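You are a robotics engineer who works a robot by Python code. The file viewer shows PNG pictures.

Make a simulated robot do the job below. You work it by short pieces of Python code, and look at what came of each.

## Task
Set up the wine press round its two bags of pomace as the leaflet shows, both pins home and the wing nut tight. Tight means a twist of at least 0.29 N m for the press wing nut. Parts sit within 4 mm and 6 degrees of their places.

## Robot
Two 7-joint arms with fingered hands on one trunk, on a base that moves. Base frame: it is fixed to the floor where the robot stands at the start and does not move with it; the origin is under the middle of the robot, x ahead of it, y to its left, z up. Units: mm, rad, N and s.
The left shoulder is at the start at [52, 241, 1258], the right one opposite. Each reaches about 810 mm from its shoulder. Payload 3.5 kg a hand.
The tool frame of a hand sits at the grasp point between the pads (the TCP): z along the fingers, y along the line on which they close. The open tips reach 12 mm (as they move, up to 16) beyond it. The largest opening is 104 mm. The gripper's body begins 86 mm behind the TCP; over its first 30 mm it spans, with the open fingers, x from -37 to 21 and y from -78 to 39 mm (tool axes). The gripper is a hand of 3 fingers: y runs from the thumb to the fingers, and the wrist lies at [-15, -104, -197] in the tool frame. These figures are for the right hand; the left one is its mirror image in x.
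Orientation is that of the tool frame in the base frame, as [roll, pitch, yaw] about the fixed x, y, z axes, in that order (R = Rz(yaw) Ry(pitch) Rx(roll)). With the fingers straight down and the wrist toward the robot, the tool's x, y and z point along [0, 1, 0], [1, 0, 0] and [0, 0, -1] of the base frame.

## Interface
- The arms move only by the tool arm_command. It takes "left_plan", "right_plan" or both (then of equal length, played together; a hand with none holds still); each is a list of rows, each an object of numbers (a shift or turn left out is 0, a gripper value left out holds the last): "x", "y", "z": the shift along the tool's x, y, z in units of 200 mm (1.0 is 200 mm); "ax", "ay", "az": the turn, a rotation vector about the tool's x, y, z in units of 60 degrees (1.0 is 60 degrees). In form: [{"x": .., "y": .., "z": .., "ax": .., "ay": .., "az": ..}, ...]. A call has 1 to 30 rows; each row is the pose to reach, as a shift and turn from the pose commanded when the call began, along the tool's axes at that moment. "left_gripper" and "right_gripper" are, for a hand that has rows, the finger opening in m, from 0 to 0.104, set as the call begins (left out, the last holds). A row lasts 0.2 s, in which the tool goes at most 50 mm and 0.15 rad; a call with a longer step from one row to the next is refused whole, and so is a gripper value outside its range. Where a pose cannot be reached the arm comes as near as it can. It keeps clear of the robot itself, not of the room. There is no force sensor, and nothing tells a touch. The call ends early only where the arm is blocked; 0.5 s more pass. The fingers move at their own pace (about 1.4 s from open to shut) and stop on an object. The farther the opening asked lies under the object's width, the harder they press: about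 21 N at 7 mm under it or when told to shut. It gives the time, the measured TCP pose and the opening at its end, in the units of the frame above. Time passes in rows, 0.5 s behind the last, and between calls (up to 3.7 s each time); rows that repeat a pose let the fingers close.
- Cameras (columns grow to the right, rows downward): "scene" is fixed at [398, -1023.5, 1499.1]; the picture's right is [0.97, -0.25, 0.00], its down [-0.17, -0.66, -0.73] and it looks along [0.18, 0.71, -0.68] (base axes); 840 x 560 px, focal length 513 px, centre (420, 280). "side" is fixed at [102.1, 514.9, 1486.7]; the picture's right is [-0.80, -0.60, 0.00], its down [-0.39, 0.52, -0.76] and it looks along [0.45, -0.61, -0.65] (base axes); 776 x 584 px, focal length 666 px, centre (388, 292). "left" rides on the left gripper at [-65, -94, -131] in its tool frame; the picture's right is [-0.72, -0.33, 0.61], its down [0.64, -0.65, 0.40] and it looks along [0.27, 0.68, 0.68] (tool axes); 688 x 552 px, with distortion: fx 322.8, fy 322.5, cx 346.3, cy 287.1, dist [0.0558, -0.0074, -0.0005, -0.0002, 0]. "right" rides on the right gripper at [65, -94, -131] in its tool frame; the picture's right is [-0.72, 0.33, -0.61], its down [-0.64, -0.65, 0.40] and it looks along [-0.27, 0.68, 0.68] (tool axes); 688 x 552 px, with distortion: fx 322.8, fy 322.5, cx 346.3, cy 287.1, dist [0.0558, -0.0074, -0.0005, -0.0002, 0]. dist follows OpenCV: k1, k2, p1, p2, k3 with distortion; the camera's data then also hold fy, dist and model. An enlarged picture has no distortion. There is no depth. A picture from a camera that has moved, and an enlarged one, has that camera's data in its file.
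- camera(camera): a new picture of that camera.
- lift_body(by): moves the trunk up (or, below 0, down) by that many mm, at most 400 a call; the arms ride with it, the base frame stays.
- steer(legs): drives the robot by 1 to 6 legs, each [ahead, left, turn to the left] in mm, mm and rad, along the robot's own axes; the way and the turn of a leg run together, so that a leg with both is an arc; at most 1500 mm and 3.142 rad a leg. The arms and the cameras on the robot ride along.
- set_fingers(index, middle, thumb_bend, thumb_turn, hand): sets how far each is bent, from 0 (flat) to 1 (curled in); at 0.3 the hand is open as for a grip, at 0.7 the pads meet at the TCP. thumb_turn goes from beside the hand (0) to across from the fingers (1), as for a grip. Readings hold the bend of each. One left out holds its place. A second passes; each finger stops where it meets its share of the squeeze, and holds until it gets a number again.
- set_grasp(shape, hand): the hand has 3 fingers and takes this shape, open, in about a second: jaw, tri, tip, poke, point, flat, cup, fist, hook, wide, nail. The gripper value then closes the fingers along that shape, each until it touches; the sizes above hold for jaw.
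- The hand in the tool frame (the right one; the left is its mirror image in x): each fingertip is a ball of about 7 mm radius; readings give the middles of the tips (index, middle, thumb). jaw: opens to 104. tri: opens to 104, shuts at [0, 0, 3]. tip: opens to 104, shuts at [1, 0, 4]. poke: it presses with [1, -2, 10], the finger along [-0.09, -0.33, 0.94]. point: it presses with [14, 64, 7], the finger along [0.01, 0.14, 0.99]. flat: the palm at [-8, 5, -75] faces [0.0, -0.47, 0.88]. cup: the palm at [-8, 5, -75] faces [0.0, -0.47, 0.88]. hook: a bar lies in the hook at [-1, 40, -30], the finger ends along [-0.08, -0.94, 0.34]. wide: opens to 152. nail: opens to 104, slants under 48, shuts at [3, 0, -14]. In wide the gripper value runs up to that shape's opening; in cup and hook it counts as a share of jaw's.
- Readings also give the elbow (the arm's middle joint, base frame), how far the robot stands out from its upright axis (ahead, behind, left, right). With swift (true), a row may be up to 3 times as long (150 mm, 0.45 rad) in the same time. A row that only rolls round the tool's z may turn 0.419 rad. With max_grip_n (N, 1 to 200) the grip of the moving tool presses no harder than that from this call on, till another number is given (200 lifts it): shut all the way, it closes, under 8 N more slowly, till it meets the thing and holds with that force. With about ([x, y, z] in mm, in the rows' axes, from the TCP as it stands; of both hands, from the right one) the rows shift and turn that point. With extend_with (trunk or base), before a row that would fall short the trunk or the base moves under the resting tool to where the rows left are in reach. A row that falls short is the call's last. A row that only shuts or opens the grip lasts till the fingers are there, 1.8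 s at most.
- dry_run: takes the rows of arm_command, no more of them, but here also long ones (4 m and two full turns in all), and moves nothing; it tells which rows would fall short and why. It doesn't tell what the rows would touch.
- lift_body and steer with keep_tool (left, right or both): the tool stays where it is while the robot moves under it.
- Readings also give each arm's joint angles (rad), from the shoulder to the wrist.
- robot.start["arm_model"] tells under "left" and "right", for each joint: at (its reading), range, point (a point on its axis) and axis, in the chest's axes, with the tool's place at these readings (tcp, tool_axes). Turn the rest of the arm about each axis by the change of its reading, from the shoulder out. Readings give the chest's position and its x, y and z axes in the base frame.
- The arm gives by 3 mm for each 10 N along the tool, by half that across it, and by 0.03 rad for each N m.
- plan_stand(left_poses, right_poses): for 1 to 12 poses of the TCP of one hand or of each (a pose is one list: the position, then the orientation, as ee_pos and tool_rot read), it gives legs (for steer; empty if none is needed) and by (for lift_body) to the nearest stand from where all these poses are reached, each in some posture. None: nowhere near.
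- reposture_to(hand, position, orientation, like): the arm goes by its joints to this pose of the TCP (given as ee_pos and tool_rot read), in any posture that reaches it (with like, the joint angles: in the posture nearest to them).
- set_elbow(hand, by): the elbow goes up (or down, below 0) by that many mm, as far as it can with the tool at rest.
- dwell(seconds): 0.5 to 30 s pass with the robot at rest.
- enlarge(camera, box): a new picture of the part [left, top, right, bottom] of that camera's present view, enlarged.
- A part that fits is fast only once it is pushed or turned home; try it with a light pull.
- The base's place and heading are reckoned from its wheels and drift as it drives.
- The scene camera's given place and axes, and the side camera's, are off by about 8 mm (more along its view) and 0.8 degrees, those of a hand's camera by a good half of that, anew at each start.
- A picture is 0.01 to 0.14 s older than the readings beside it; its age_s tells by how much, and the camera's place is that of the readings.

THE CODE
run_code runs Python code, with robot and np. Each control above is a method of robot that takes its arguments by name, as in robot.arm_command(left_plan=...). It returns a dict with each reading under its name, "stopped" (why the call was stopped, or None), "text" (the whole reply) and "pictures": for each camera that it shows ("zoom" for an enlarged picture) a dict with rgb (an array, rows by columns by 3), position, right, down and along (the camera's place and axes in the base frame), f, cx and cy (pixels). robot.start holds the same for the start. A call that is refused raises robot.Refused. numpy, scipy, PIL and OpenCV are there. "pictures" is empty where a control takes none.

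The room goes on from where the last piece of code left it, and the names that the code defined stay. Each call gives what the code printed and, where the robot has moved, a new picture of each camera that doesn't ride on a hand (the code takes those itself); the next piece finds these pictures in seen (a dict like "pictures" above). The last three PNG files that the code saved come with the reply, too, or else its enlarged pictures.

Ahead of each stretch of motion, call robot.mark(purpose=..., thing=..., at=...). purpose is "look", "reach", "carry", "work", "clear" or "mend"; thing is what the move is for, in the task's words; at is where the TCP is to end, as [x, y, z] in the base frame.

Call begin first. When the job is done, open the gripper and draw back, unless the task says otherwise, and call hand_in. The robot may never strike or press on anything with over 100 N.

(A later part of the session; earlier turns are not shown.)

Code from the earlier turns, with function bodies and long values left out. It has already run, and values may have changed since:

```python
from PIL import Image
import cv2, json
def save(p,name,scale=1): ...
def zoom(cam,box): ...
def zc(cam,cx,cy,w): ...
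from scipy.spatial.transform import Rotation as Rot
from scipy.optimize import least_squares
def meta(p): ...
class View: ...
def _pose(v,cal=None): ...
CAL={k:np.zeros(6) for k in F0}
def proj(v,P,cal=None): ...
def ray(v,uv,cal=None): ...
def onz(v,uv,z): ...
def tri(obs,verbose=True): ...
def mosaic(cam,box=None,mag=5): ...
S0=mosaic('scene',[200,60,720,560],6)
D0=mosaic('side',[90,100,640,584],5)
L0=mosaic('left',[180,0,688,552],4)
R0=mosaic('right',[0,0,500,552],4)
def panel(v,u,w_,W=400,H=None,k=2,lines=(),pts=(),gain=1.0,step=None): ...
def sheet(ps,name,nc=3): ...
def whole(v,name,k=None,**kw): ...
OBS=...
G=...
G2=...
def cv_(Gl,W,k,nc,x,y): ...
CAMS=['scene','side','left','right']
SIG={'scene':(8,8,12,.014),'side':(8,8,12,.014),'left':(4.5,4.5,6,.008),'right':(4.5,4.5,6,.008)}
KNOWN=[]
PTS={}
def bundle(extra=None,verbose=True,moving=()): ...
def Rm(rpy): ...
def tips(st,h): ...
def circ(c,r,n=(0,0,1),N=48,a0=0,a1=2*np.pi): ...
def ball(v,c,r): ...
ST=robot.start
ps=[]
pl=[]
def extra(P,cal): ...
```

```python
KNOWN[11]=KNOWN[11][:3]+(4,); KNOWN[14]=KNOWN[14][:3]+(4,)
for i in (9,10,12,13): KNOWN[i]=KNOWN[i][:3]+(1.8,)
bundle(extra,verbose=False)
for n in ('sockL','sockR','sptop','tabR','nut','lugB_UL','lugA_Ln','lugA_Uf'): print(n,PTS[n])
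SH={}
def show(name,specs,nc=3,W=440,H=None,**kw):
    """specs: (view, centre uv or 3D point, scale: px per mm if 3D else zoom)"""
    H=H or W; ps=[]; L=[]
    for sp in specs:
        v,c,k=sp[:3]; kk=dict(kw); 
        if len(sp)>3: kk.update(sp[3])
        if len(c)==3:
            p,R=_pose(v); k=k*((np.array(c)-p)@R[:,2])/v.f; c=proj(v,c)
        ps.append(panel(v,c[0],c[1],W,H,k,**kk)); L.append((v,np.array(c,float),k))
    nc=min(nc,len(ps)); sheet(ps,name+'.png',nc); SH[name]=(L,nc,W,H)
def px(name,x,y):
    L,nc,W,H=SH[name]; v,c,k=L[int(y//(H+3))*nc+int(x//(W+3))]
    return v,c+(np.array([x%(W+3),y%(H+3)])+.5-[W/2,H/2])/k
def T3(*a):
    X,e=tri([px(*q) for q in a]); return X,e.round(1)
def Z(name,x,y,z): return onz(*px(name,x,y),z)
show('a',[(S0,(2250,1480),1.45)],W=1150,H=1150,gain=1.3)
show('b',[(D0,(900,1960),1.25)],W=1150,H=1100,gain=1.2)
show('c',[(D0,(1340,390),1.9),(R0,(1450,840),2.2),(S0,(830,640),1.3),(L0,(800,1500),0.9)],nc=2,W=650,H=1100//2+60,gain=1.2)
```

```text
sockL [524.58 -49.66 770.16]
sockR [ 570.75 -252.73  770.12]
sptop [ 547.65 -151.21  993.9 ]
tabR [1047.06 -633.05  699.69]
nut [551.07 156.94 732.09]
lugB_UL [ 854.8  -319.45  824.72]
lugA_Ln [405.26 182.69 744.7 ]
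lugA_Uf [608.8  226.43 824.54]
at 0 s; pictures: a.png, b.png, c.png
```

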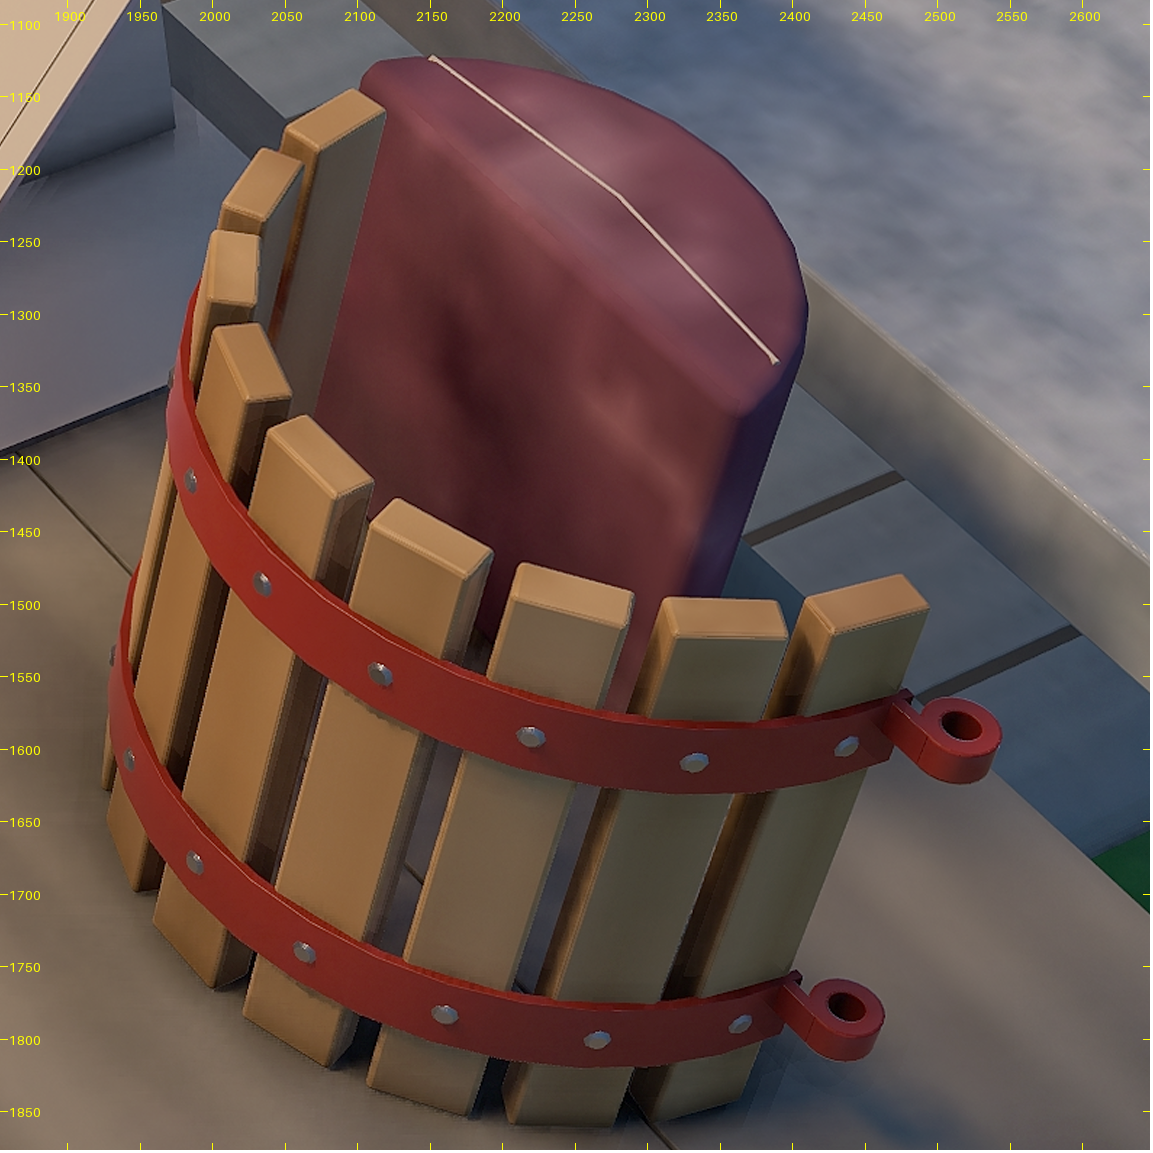

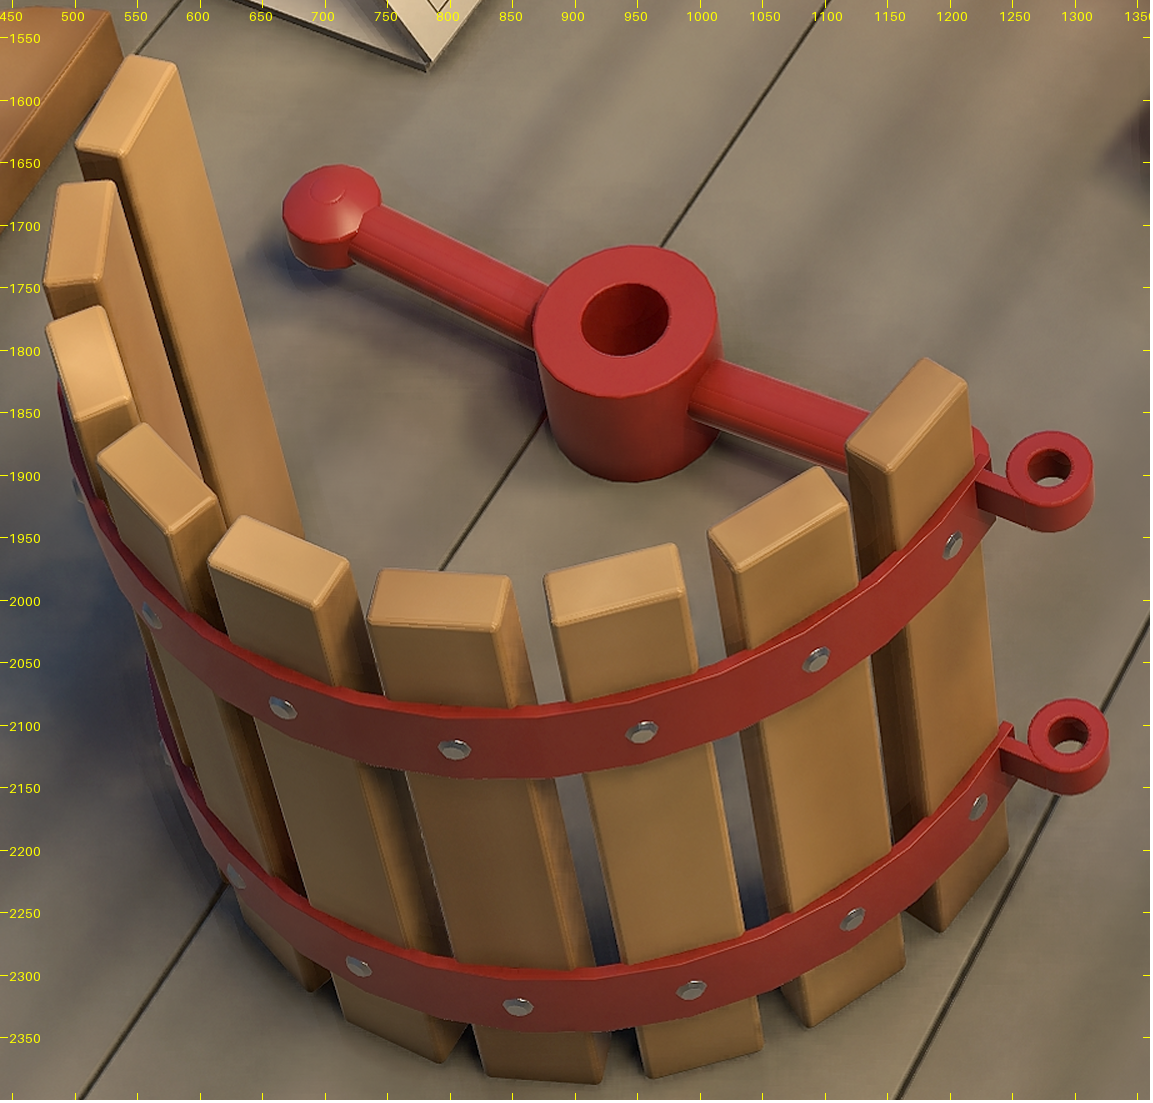

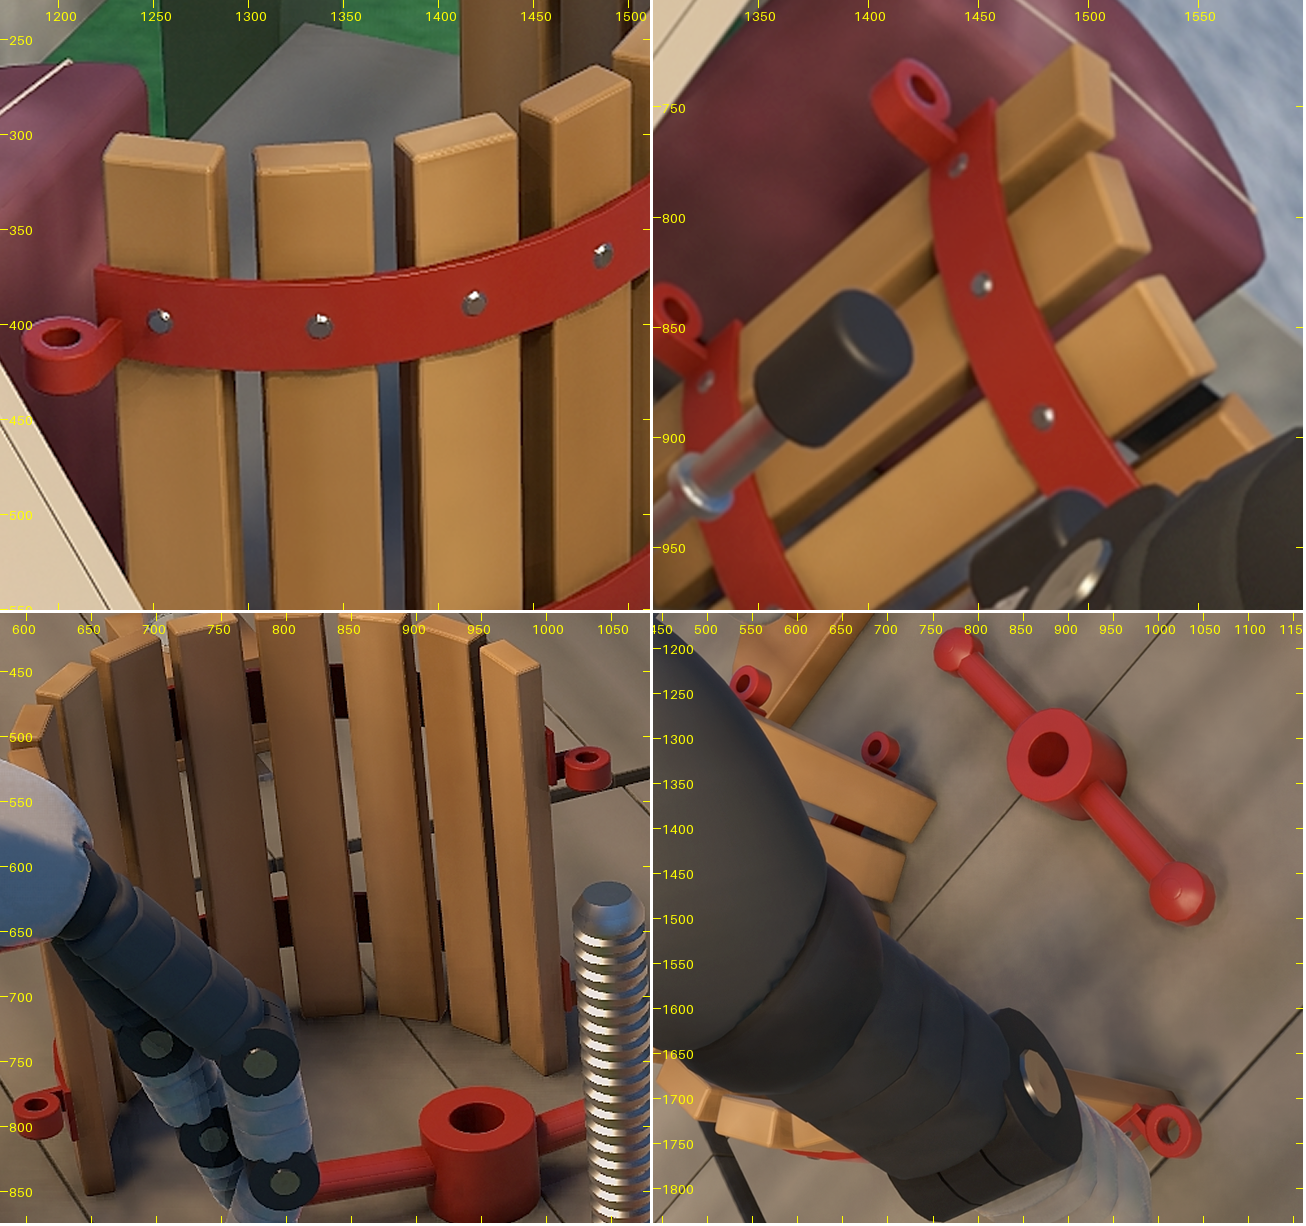

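```python
def atxy(v,uv,xy):
    p,d=ray(v,uv); t=((np.array(xy[:2])-p[:2])@d[:2])/(d[:2]@d[:2]); return p+t*d
print('A Un',atxy(D0,OBS['lugA_Un'][D0],PTS['lugA_Ln']))
print('A Lf',atxy(L0,OBS['lugA_Lf'][L0],PTS['lugA_Uf']))
print('B LL',atxy(R0,OBS['lugB_LL'][R0],PTS['lugB_UL']))
for z in (824.6,833,834,835,836): print('B UR',onz(S0,OBS['lugB_UR'][S0],z),onz(S0,OBS['lugB_LR'][S0],z-90))
# stave top centres
print(T3(('b',127,108),('c',511,660)))
print(T3(('a',334,118),('c',165,152)))
print(T3(('a',262,186),('c',313,158)))
tb=[(127,108),(80,234),(89,362),(158,478),(279,563),(440,600),(614,585),(778,521),(908,416)]
ta=[(334,118),(262,186),(234,268),(252,363),(320,458),(431,539),(571,595),(725,618),(866,604)]
for nm,tt in (('b',tb),('a',ta)):
    P=np.array([Z(nm,x,y,860) for x,y in tt]); 
    so=least_squares(lambda q:np.linalg.norm(P[:,:2]-q[:2],axis=1)-q[2],[*P[:,:2].mean(0),80]); print(so.x,so.fun)
    print(np.degrees(np.arctan2(P[:,1]-so.x[1],P[:,0]-so.x[0])))
print([Z('b',x,y,860) for x,y in [(381,569),(511,577),(501,631),(367,624)]])
print([Z('a',x,y,860) for x,y in [(663,597),(779,599),(789,638),(670,639)]])
c=Z('b',550,1,0)
print('band',[atxy(*px('b',x,y),Z('b',440,632,860)) for x,y in[(447,706),(455,750),(460,779),(513,970),(518,1007),(520,1031),(540,1083)]])
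```

```text
A Un [405.25 182.68 834.79]
A Lf [608.8  226.42 734.68]
B LL [ 854.79 -319.54  734.74]
B UR [ 909.17 -515.29  824.6 ] [ 908.14 -516.19  734.6 ]
B UR [ 902.84 -521.47  833.  ] [ 902.57 -521.63  743.  ]
B UR [ 902.09 -522.2   834.  ] [ 901.91 -522.28  744.  ]
B UR [ 901.33 -522.94  835.  ] [ 901.24 -522.92  745.  ]
B UR [ 900.58 -523.67  836.  ] [ 900.58 -523.57  746.  ]
(array([586.53, 236.97, 858.08]), array([0.2, 0.2]))
(array([ 844.39, -342.32,  859.81]), array([0., 0.]))
(array([ 819.52, -358.76,  859.15]), array([0.2, 0.2]))
[505.97 205.09  85.5 ] [-0.11  0.13  0.06 -0.12  0.12 -0.06 -0.1   0.07  0.02]
[  22.53   42.33   62.     82.1   102.11  122.11  141.97  161.93 -177.89]
[ 877.5  -421.86   85.71] [ 0.33 -0.23 -0.28 -0.04  0.16  0.17  0.07 -0.1  -0.09]
[ 112.69  133.41  152.99  173.11 -166.8  -146.98 -127.28 -107.14  -87.3 ]
[array([473.05, 279.21, 860.  ]), array([453.99, 267.07, 860.  ]), array([447.94, 275.53, 860.  ]), array([467.18, 288.1 , 860.  ])]
[array([ 843.13, -495.31,  860.  ]), array([ 865.36, -501.72,  860.  ]), array([ 861.86, -511.82,  860.  ]), array([ 838.84, -506.05,  860.  ])]
band [array([457.07, 283.31, 838.06]), array([457.32, 283.71, 824.24]), array([457.51, 284.01, 814.97]), array([456.99, 283.18, 747.56]), array([457.38, 283.79, 734.21]), array([457.75, 284.38, 725.55]), array([457.07, 283.31, 704.32])]
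at 0 s; pictures: none, as the robot has not moved
```

```python
TZ=699.7
show('a',[(S0,(1175,1660),1.3),(R0,(1190,1420),1.3),(S0,(1620,1400),1.05),(R0,(1260,1010),1.7)],nc=2,W=650,H=650,gain=1.4)
show('b',[(S0,(1280,2300),1.15),(S0,(1660,2590),1.3),(S0,(1710,1975),1.6),(R0,(1560,1850),1.6)],nc=2,W=650,H=650,gain=1.4)
show('c',[(D0,(340,1750),1.3),(D0,(1570,1680),1.4),(L0,(1445,1355),1.3),(D0,(1610,520),1.6)],nc=2,W=650,H=650,gain=1.2)
```

```text
at 0 s; pictures: a.png, b.png, c.png
```

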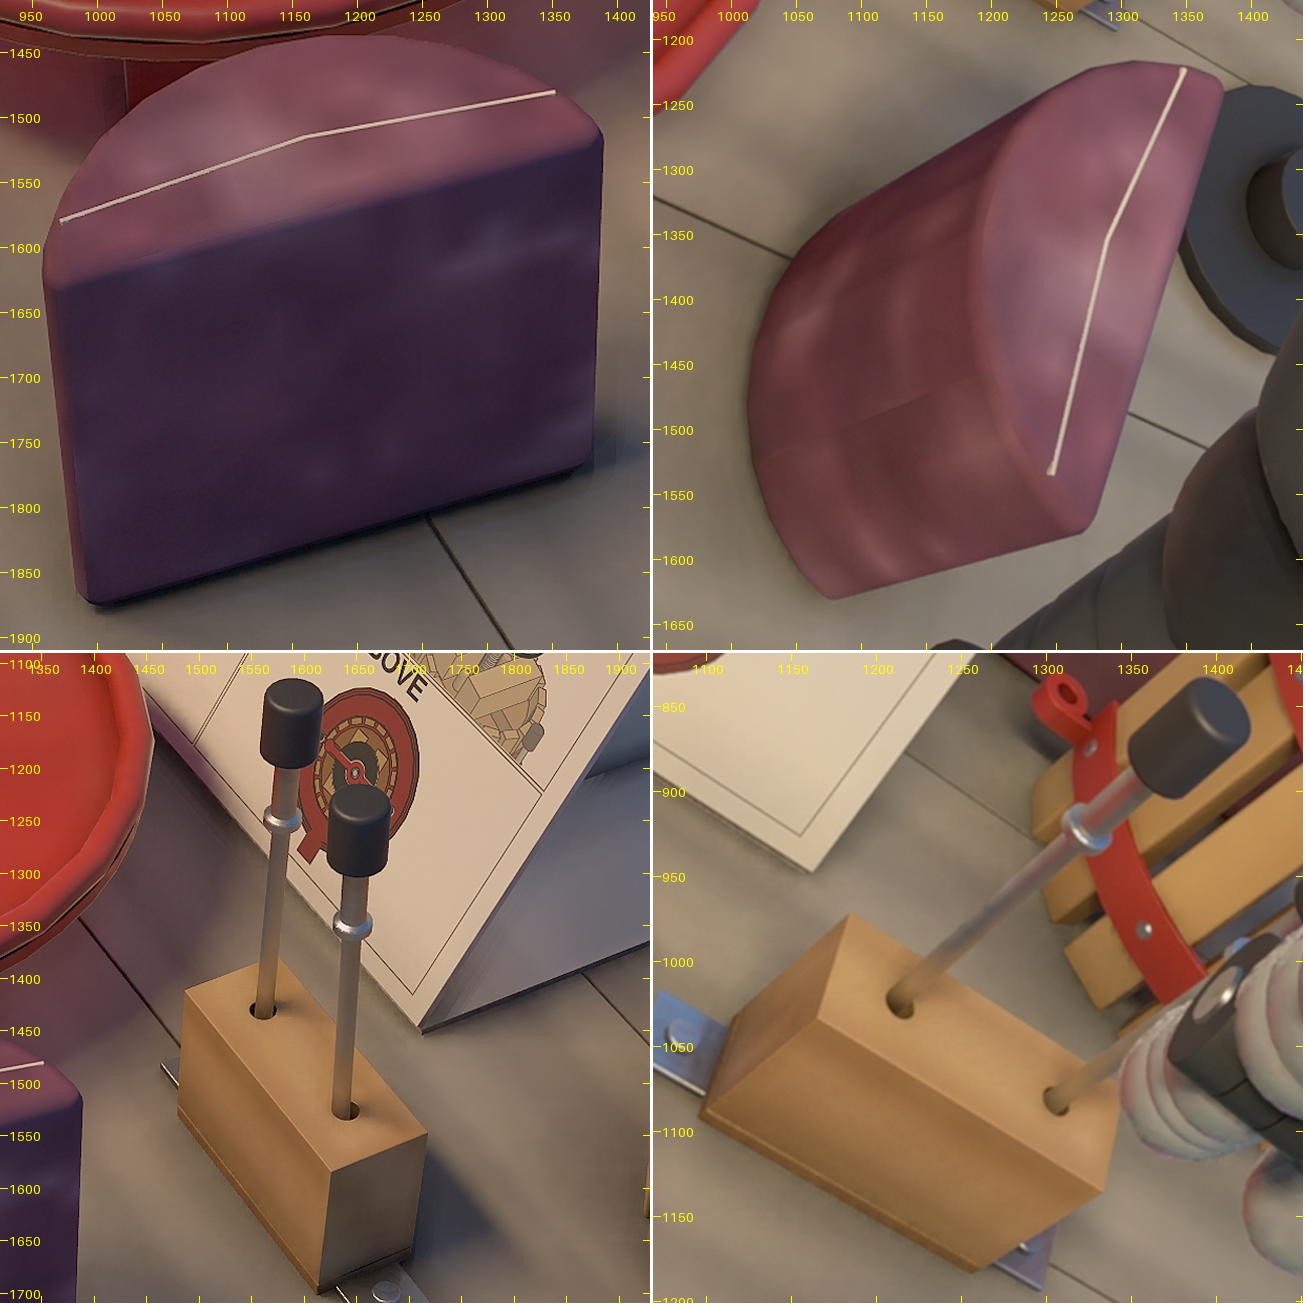

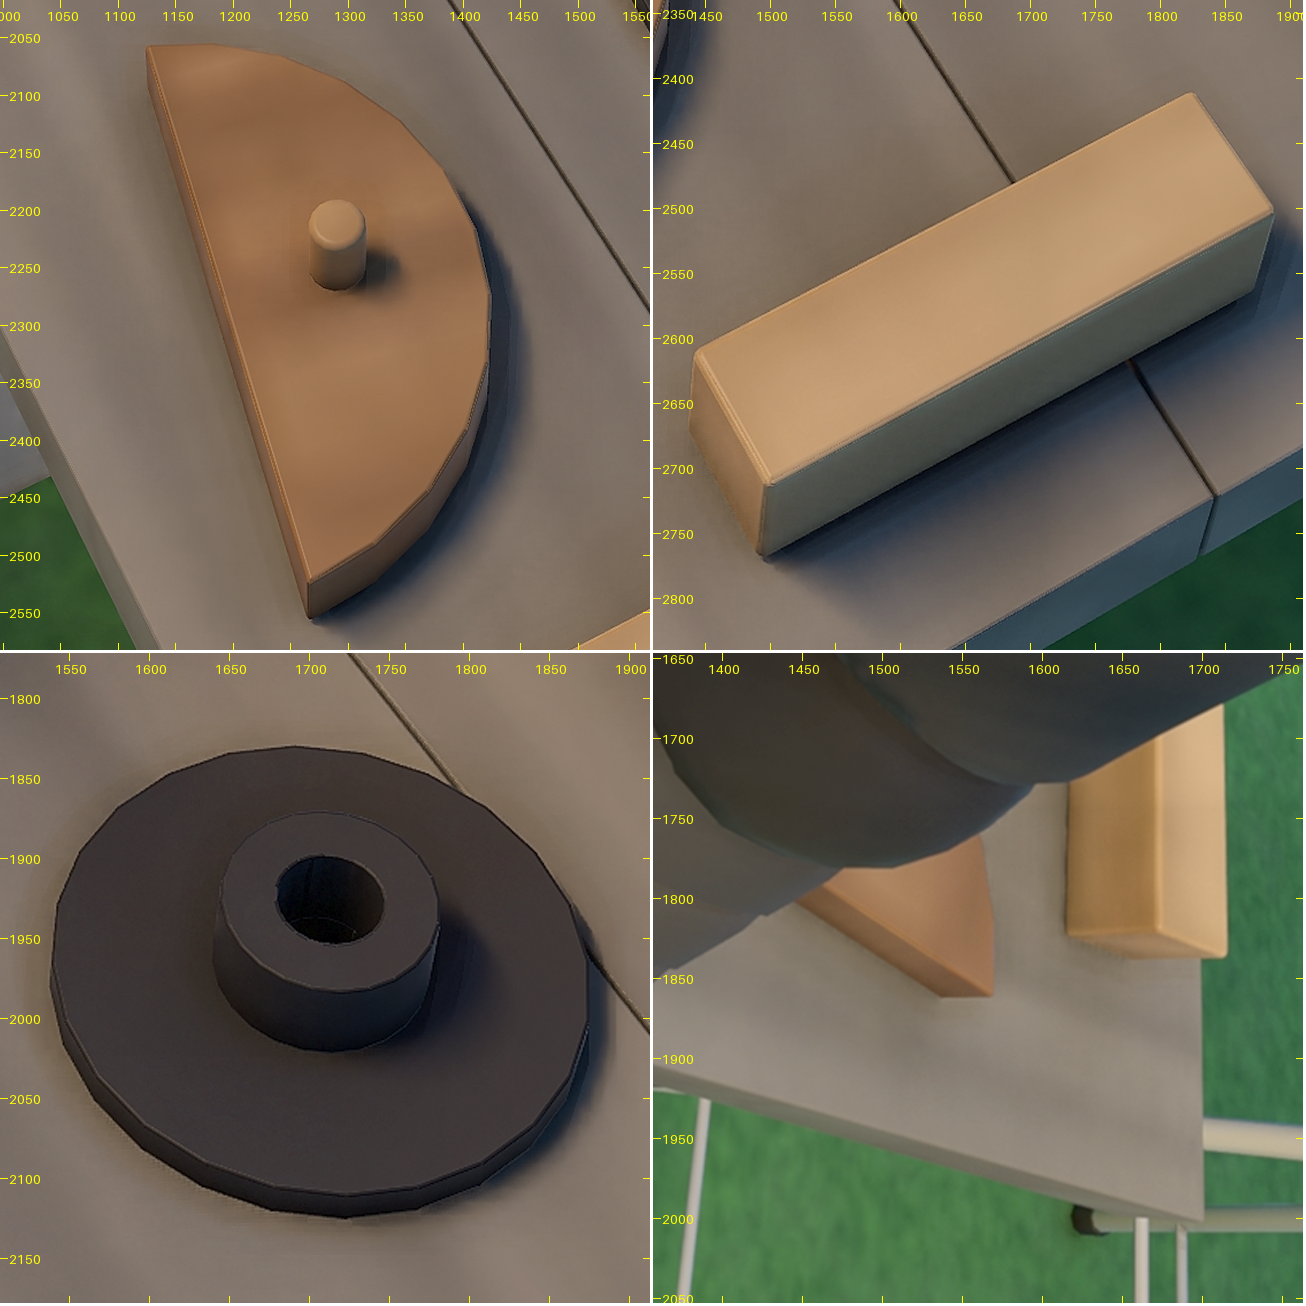

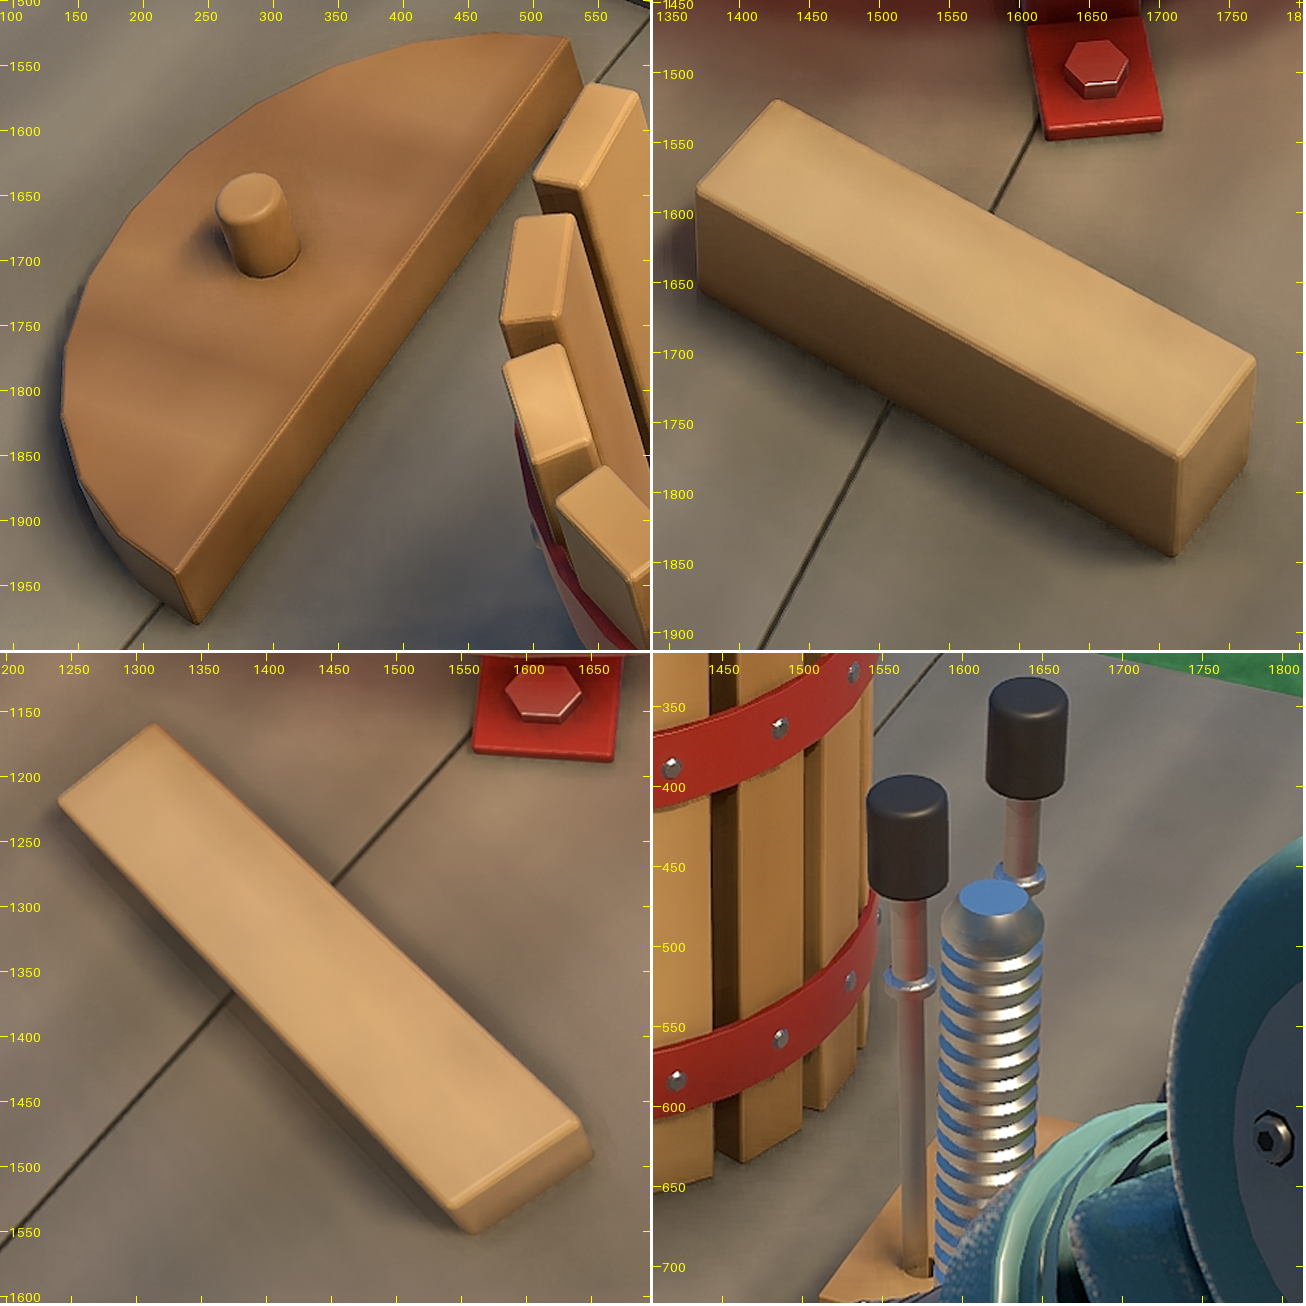

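```python
def P_(n,*a): print(n,*a)
P_('seam mid',T3(('a',306,137),('a',1108,239)))
P_('bag1 bottom',[Z('a',x,y,TZ) for x,y in [(100,604),(330,543),(575,472)]])
P_('bag1 top edge',[Z('a',x,y,821) for x,y in [(55,288),(590,157),(350,34),(200,65),(100,143),(500,62),(44,255),(602,135)]])
P_('bag1 R0 bottom',[Z('a',x,y,TZ+2) for x,y in [(828,597),(785,545),(752,460),(748,380),(765,300),(800,245)]])
P_('holder hole1',T3(('a',263,1011),('a',900,1005))); P_('holder hole2',T3(('a',346,1111),('a',1057,1102)))
P_('holder corner',T3(('a',185,991),('a',817,1018)),T3(('a',331,1171),('a',1103,1192)))
P_('pin1 top',T3(('a',294,699),('a',1213,712),('c',908,792)))
P_('pin2 top',T3(('a',361,806),('c',1029,694)))
P_('pin1 collar',T3(('a',283,820),('a',1087,829),('c',909,981)))
P_('pin2 collar',T3(('a',353,926),('c',1020,877)))
P_('plateR corner top',T3(('b',308,581),('b',994,996)),'bottom',T3(('b',309,619),('b',941,997)))
P_('blockR corner top',T3(('b',695,351),('b',1160,930)),T3(('b',767,484),('b',1227,955)),'bottom',T3(('b',689,428),('b',1066,935)))
P_('blockL top',T3(('c',777,99),('c',155,723)),T3(('c',696,188),('c',57,800)),T3(('c',1256,357),('c',576,1119)),T3(('c',1179,459),('c',450,1204)),'bottom',T3(('c',1174,557),('c',472,1236)))
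a=Z('c',198,624,TZ); P_('plateL bottom',a,'top',atxy(*px('c',175,571),a))
a=Z('b',309,619,TZ); P_('plateR bottom',a,'top',atxy(*px('b',308,581),a))
a=Z('b',762,557,TZ); P_('blockR bottom',a,'top',atxy(*px('b',767,484),a))
```

```text
seam mid (array([ 525.91, -386.16,  825.11]), array([0., 0.]))
bag1 bottom [array([ 464.8 , -410.88,  699.7 ]), array([ 523.81, -407.15,  699.7 ]), array([ 589.12, -401.2 ,  699.7 ])]
bag1 top edge [array([ 461.56, -413.45,  821.  ]), array([ 589.05, -405.39,  821.  ]), array([ 544.5 , -352.04,  821.  ]), array([ 507.6 , -353.09,  821.  ]), array([ 479.81, -372.06,  821.  ]), array([ 576.85, -370.24,  821.  ]), array([ 460.95, -403.06,  821.  ]), array([ 593.71, -399.35,  821.  ])]
bag1 R0 bottom [array([ 461.49, -410.91,  701.7 ]), array([ 466.5, -392.6,  701.7]), array([ 480.5 , -372.27,  701.7 ]), array([ 498.44, -359.6 ,  701.7 ]), array([ 520.89, -351.81,  701.7 ]), array([ 541.63, -352.32,  701.7 ])]
holder hole1 (array([ 679.07, -322.03,  759.67]), array([0., 0.]))
holder hole2 (array([ 690.22, -370.97,  759.86]), array([0.1, 0.1]))
holder corner (array([ 657.43, -306.51,  759.36]), array([0., 0.])) (array([ 677.11, -393.75,  759.7 ]), array([0.1, 0.1]))
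pin1 top (array([ 682.08, -316.81,  886.72]), array([0.6, 1.2, 1.3]))
pin2 top (array([ 685.14, -368.51,  887.21]), array([0.4, 0.4]))
pin1 collar (array([ 681.76, -318.27,  839.23]), array([0.4, 0.3, 0. ]))
pin2 collar (array([ 686.48, -368.91,  839.28]), array([0.2, 0.2]))
plateR corner top (array([ 490.35, -649.35,  719.59]), array([0.1, 0.1])) bottom (array([ 490.42, -649.37,  700.44]), array([0., 0.]))
blockR corner top (array([ 525.91, -690.02,  734.64]), array([0.1, 0.1])) (array([ 531.99, -717.79,  734.41]), array([0.2, 0.2])) bottom (array([ 525.8 , -690.35,  700.74]), array([0.1, 0.1]))
blockL top (array([498.03,   7.72, 734.34]), array([0., 0.])) (array([496.97,  36.52, 734.62]), array([0., 0.])) (array([381.98,   4.15, 734.66]), array([0.4, 0.4])) (array([381.52,  32.03, 732.43]), array([0.3, 0.3])) bottom (array([380.59,  32.75, 701.79]), array([0.2, 0.2]))
plateL bottom [675.1 301.7 699.7] top [675.11 301.75 718.86]
plateR bottom [ 490.53 -649.02  699.7 ] top [ 490.36 -648.98  718.72]
blockR bottom [ 532.58 -717.7   699.7 ] top [ 531.98 -717.42  733.26]
at 0 s; pictures: none, as the robot has not moved
```

```python
def cfit(P,r=None):
    P=np.array(P)
    if r is None:
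        so=least_squares(lambda q:np.linalg.norm(P[:,:2]-q[:2],axis=1)-q[2],[*P[:,:2].mean(0),50])
    else:
        so=least_squares(lambda q:np.linalg.norm(P[:,:2]-q[:2],axis=1)-r,[*P[:,:2].mean(0)])
    return so.x,np.abs(so.fun).max()
zt=719.6
pr=[Z('b',x,y,zt) for x,y in [(146,47),(215,44),(283,57),(347,83),(401,121),(444,170),(476,229),(491,294),(487,362),(466,428),(429,490),(376,543),(308,581)]]
print('plateR',cfit(pr),pr[0],pr[-1])
pl_=[Z('c',x,y,zt) for x,y in [(570,38),(490,32),(409,42),(329,67),(254,104),(187,154),(131,212),(91,276),(66,345),(62,414),(80,478),(118,531),(175,572)]]
print('plateL',cfit(pl_),pl_[0],pl_[-1])
k=cfit([Z('b',x,y,zt) for x,y in [(311,268),(320,284),(338,291),(358,283),(366,266)]]); print('knobR',k,atxy(*px('b',337,225),k[0]))
k=cfit([Z('c',x,y,zt) for x,y in [(233,259),(245,274),(263,278),(288,268),(300,246)]]); print('knobL',k,atxy(*px('c',251,201),k[0]))
for z in (706,708,710):
    print(z,'disc',cfit([Z('b',x,y,z) for x,y in [(294,746),(168,773),(80,852),(53,962),(97,1070),(204,1160),(345,1194),(485,1160),(570,1077),(588,960),(537,853),(429,773)]]),
     cfit([Z('b',x,y,z) for x,y in [(214,965),(240,1020),(290,1048),(335,1052),(400,1030),(432,985)]]))
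dc=cfit([Z('b',x,y,TZ) for x,y in [(94,1100),(202,1187),(272,1211),(345,1219),(418,1210),(484,1185)]]); print('disc bottom',dc)
ht=atxy(*px('b',330,900),dc[0]); print('hub top',ht,cfit([Z('b',x,y,ht[2]) for x,y in [(322,811),(221,890),(333,992),(440,910)]]),cfit([Z('b',x,y,ht[2]) for x,y in [(328,855),(275,900),(333,944),(385,902)]]))
print('blockR',[Z('b',x,y,734.6) for x,y in [(695,350),(1193,91),(1275,209),(767,486)]])
print('bag', cfit([Z('a',x,y,TZ+2) for x,y in [(828,597),(785,545),(752,460),(748,380),(765,300),(800,245)]]))
```

```text
plateR (array([ 477.66, -575.54,   75.09]), np.float64(0.27634666796956253)) [ 485.5  -500.92  719.6 ] [ 490.26 -649.39  719.6 ]
plateL (array([685.71, 227.6 ,  75.47]), np.float64(0.3907831494102254)) [717.89 159.77 719.6 ] [674.37 302.1  719.6 ]
knobR (array([ 517.42, -574.06,    6.73]), np.float64(0.0815713856987399)) [ 517.03 -573.95  738.33]
knobL (array([724.65, 239.42,   7.03]), np.float64(0.2665899341466069)) [724.45 238.96 736.83]
706 disc (array([ 669.22, -505.11,   51.95]), np.float64(0.3485350595047336)) (array([ 669.21, -505.09,   21.31]), np.float64(0.49029883185486867))
708 disc (array([ 668.54, -506.39,   51.82]), np.float64(0.3476601856063084)) (array([ 668.53, -506.37,   21.26]), np.float64(0.48906811027081787))
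710 disc (array([ 667.86, -507.67,   51.69]), np.float64(0.34678531171881133)) (array([ 667.85, -507.65,   21.2 ]), np.float64(0.4878373885230687))
disc bottom (array([ 668.78, -506.01,   52.49]), np.float64(0.08886637165635136))
hub top [ 668.58 -505.9   726.9 ] (array([ 668.63, -505.95,   20.88]), np.float64(0.05181465153465581)) (array([ 668.62, -505.7 ,   10.4 ]), np.float64(0.10599394327691058))
blockR [array([ 526.02, -689.8 ,  734.6 ]), array([ 639.89, -664.91,  734.6 ]), array([ 646.25, -692.54,  734.6 ]), array([ 531.63, -718.3 ,  734.6 ])]
bag (array([ 530.5 , -421.32,   69.93]), np.float64(0.38369694541410126))
at 0 s; pictures: none, as the robot has not moved
```

```python
def Rz(a): return Rot.from_euler('z',a,degrees=True).as_matrix()
def Rx(a): return Rot.from_euler('x',a,degrees=True).as_matrix()
def Ry(a): return Rot.from_euler('y',a,degrees=True).as_matrix()
def place(lines,p,R):
    if np.isscalar(R): R=Rz(R)
    return [np.array(p)+np.asarray(l)@R.T for l in lines]
def w_seg(r,d,z0,z1):
    a=np.arccos(d/r); c=circ([0,0,0],r,N=32,a0=-a,a1=a); c=np.vstack([c,c[:1]])
    return [c+[0,0,z0],c+[0,0,z1]]+[np.array([c[i]+[0,0,z0],c[i]+[0,0,z1]]) for i in (0,32)]
def w_box(l,w,z0,z1):
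    c=np.array([[l,w,0],[-l,w,0],[-l,-w,0],[l,-w,0],[l,w,0]])/2
    return [c+[0,0,z0],c+[0,0,z1]]+[np.array([c[i]+[0,0,z0],c[i]+[0,0,z1]]) for i in range(4)]
def w_cyl(c,r,z0,z1): return [circ([c[0],c[1],z0],r),circ([c[0],c[1],z1],r)]
def w_half(full=False):
    L=[]
    for a in range(-80,81,20):
        b=w_box(11,23,0,159.7); L+=place(b if full else b[:2],Rz(a)@[85.5,0,0],a)
    for y,zs in ((104,(45,135)),(-104,(35,125))):
        for z in zs: L+=[circ([0,y,z],8),circ([0,y,z],4.2)]
    return L
def w_plate(): return w_seg(75.3,10,0,20)+w_cyl([40,0],7,20,38)
def w_bag(): return w_seg(71,12,0,124)+[np.array([[27,-59.7,125],[32.5,0,125],[27,59.7,125]])]
C=(PTS['sockL']+PTS['sockR'])/2; C[2]=0
d=PTS['sockL']-PTS['sockR']; TA=np.degrees(np.arctan2(d[1],d[0]))-90; print(C,TA,np.linalg.norm(d))
RT=Rz(TA)
def W(x,y,z): return C+RT@np.array([x,y,0.])+[0,0,z]
def Tr(P): return (np.array(P)-C)@RT
d=PTS['seam1a']-PTS['seam1b']; a1=np.degrees(np.arctan2(d[1],d[0]))+90; m1=(PTS['seam1a']+PTS['seam1b'])/2
d=PTS['seam2a']-PTS['seam2b']; a2=np.degrees(np.arctan2(d[1],d[0]))-90; m2=(PTS['seam2a']+PTS['seam2b'])/2
print(a1,m1,a2,m2)
B1=m1-Rz(a1)@[29,0,0]; B1[2]=TZ; B2=m2-Rz(a2)@[29,0,0]; B2[2]=TZ
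def w_bag(): return w_seg(70.5,12,0,124)+[np.array([[29,-59.7,125],[34.3,0,125],[29,59.7,125]])]
bl=place(w_bag(),B1,a1)+place(w_bag(),B2,a2)
show('a',[(S0,(1175,1660),1.3),(R0,(1190,1420),1.3),(S0,(2250,1300),1.5),(R0,(1420,780),1.8)],nc=2,W=650,H=650,gain=1.4,lines=bl)
FZ=760
tl=[circ(W(0,0,FZ),125),circ(W(0,0,FZ+10),132)]+w_cyl(W(0,104,0),8.5,FZ,770.1)+w_cyl(W(0,-104,0),8.5,FZ,770.1)+w_cyl(C,8.5,FZ,985)+w_cyl(C,10.5,FZ,FZ+8)
show('b',[(S0,W(0,0,FZ),2.3),(R0,W(0,0,FZ),2.0),(S0,W(0,-104,FZ),10),(D0,W(0,104,FZ),10),(S0,W(0,0,FZ+5),10),(S0,W(0,0,975),10)],nc=2,W=650,H=440,gain=1.3,lines=tl)
```

```text
[ 547.66 -151.2     0.  ] 12.81036279234624 208.25291437028233
95.06655841539946 [ 525.97 -391.72  824.63] 12.794653703468 [ 914.18 -349.73  825.12]
at 0 s; pictures: a.png, b.png
```

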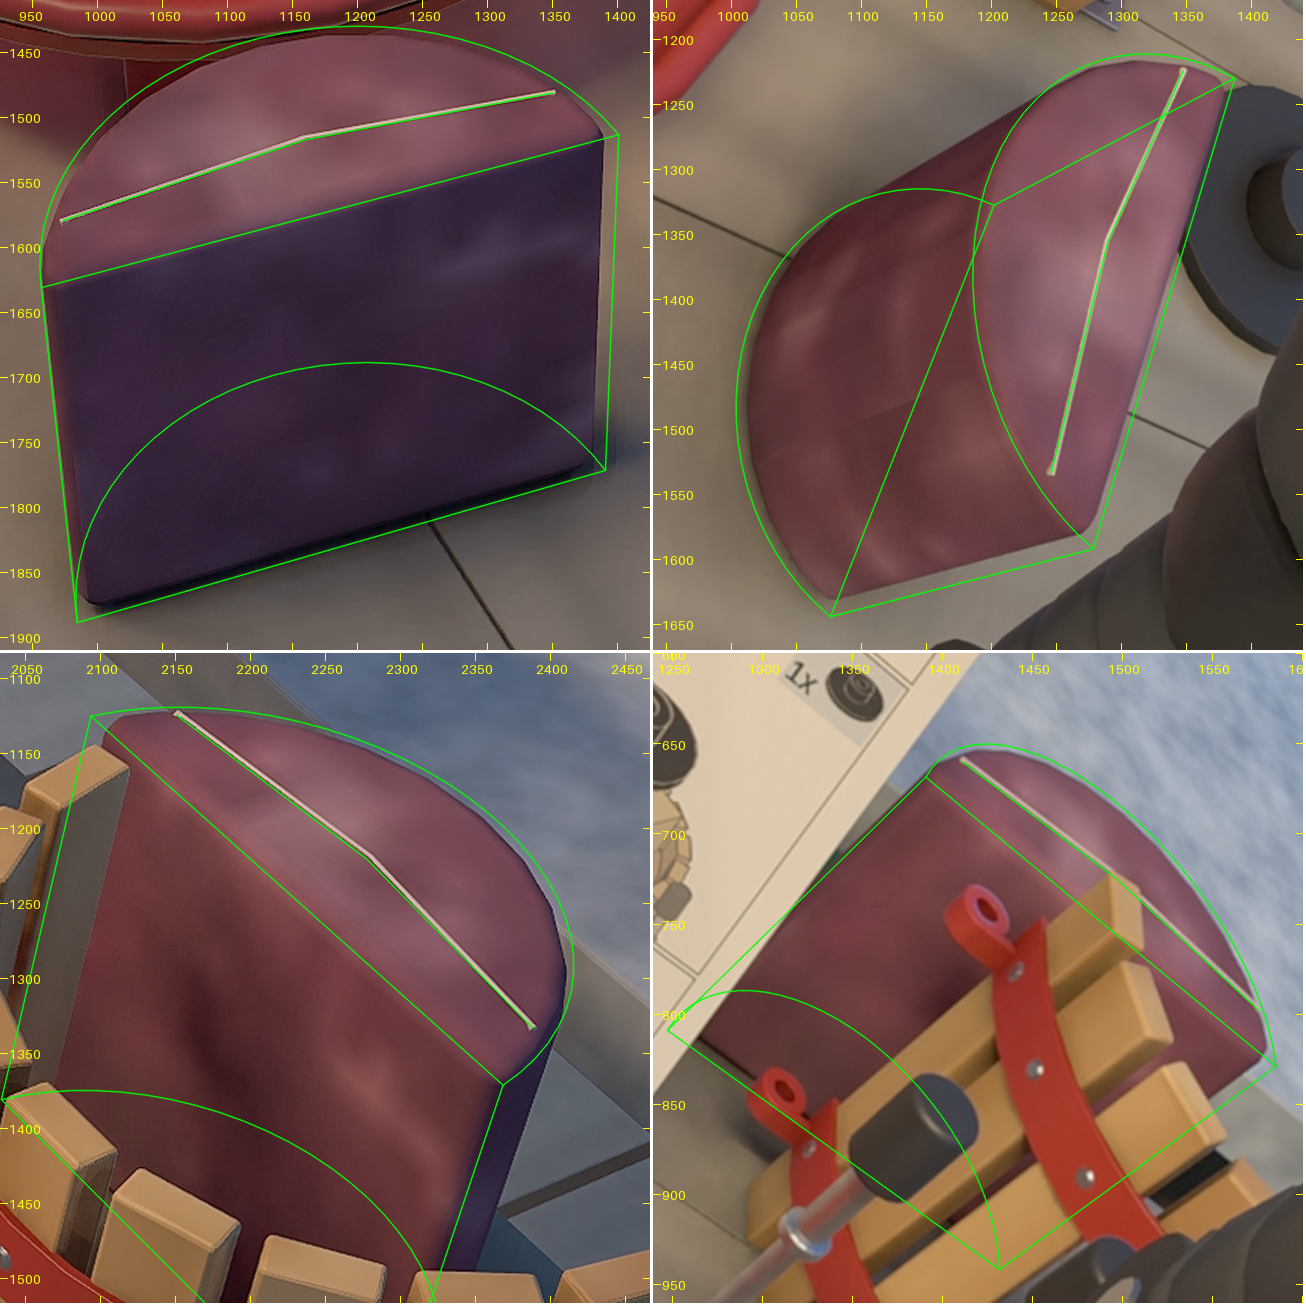

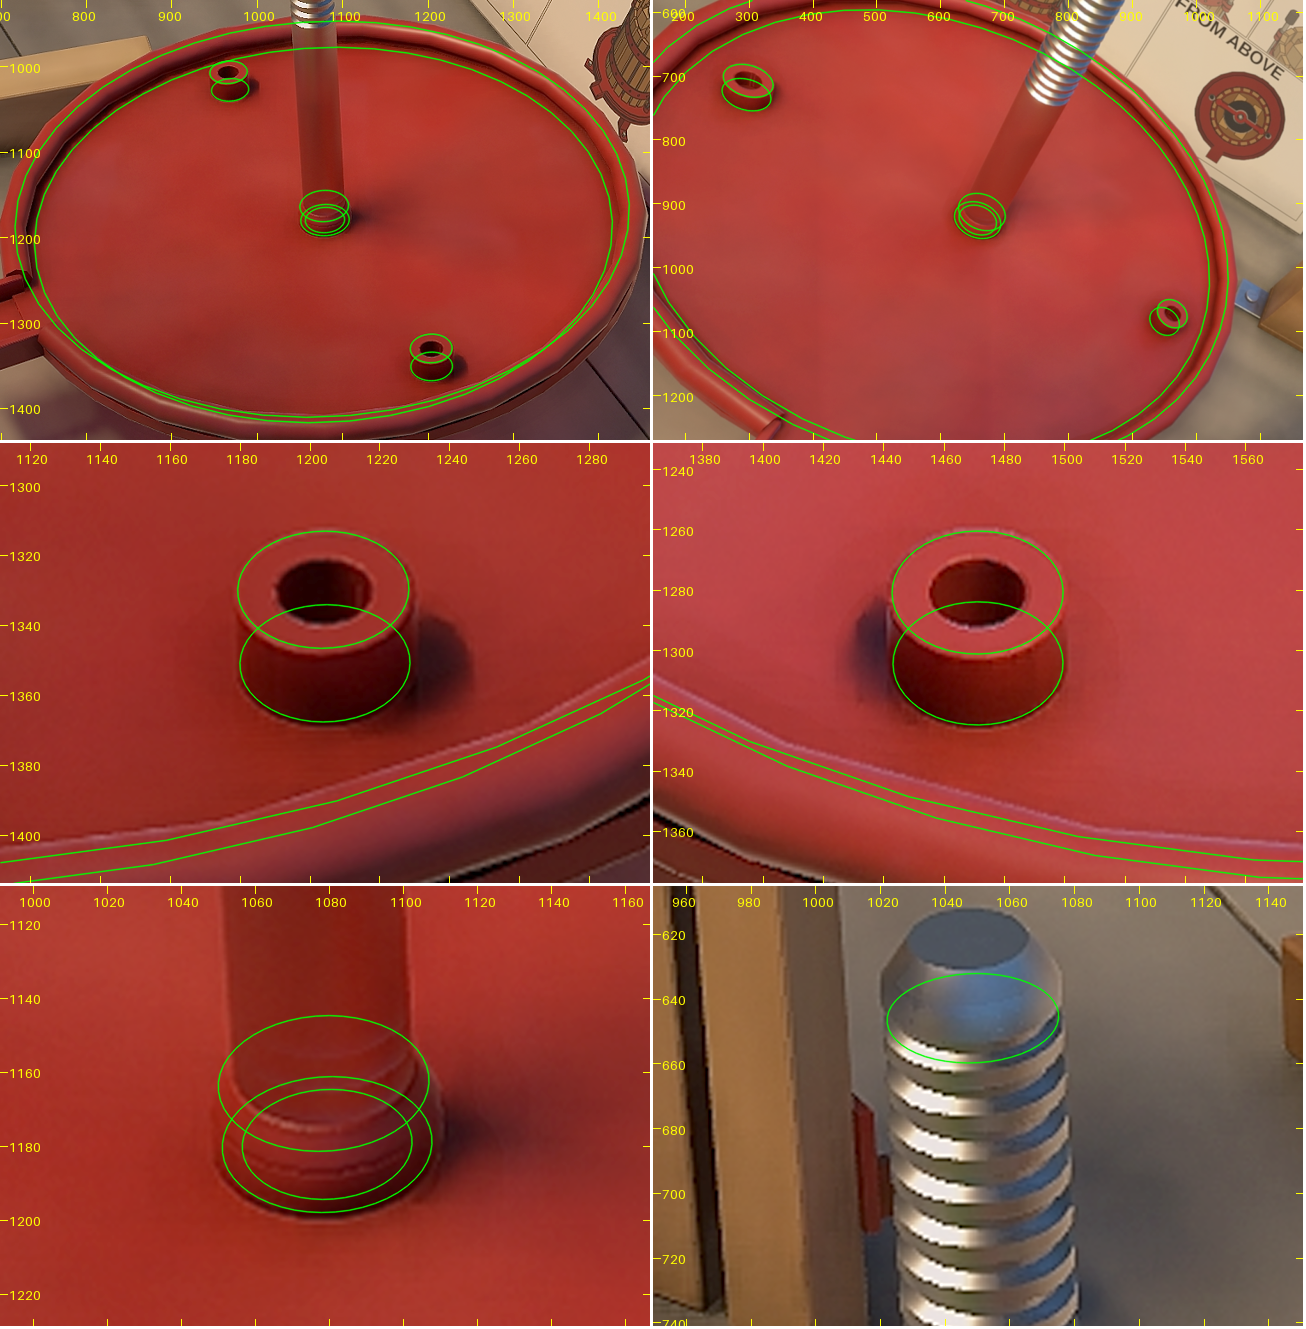

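```python
TL,TRr,BL,BR=[PTS[n] for n in('lfTL','lfTR','lfBL','lfBR')]
print(np.linalg.norm(TRr-TL),np.linalg.norm(BL-TL))
def rect(v,u0,u1,w0,w1,k):
    eu=(TRr-TL)/np.linalg.norm(TRr-TL); ew=(BL-TL)/np.linalg.norm(BL-TL)
    U,Wv=np.meshgrid(u0+(np.arange(int((u1-u0)*k))+.5)/k,w0+(np.arange(int((w1-w0)*k))+.5)/k)
    q=proj(v,TL+U[...,None]*eu+Wv[...,None]*ew)-.5
    return cv2.remap(v.rgb,q[...,0].astype(np.float32),q[...,1].astype(np.float32),cv2.INTER_CUBIC)
Image.fromarray(rect(D0,0,420,0,300,3)).save('a.png')
Image.fromarray(np.hstack([rect(L0,205,415,120,295,5)])).save('b.png')
Image.fromarray(np.hstack([rect(R0,205,415,120,295,5)])).save('c.png')
```

```text
420.7855008292723 300.141738364016
at 0 s; pictures: a.png, b.png, c.png
```

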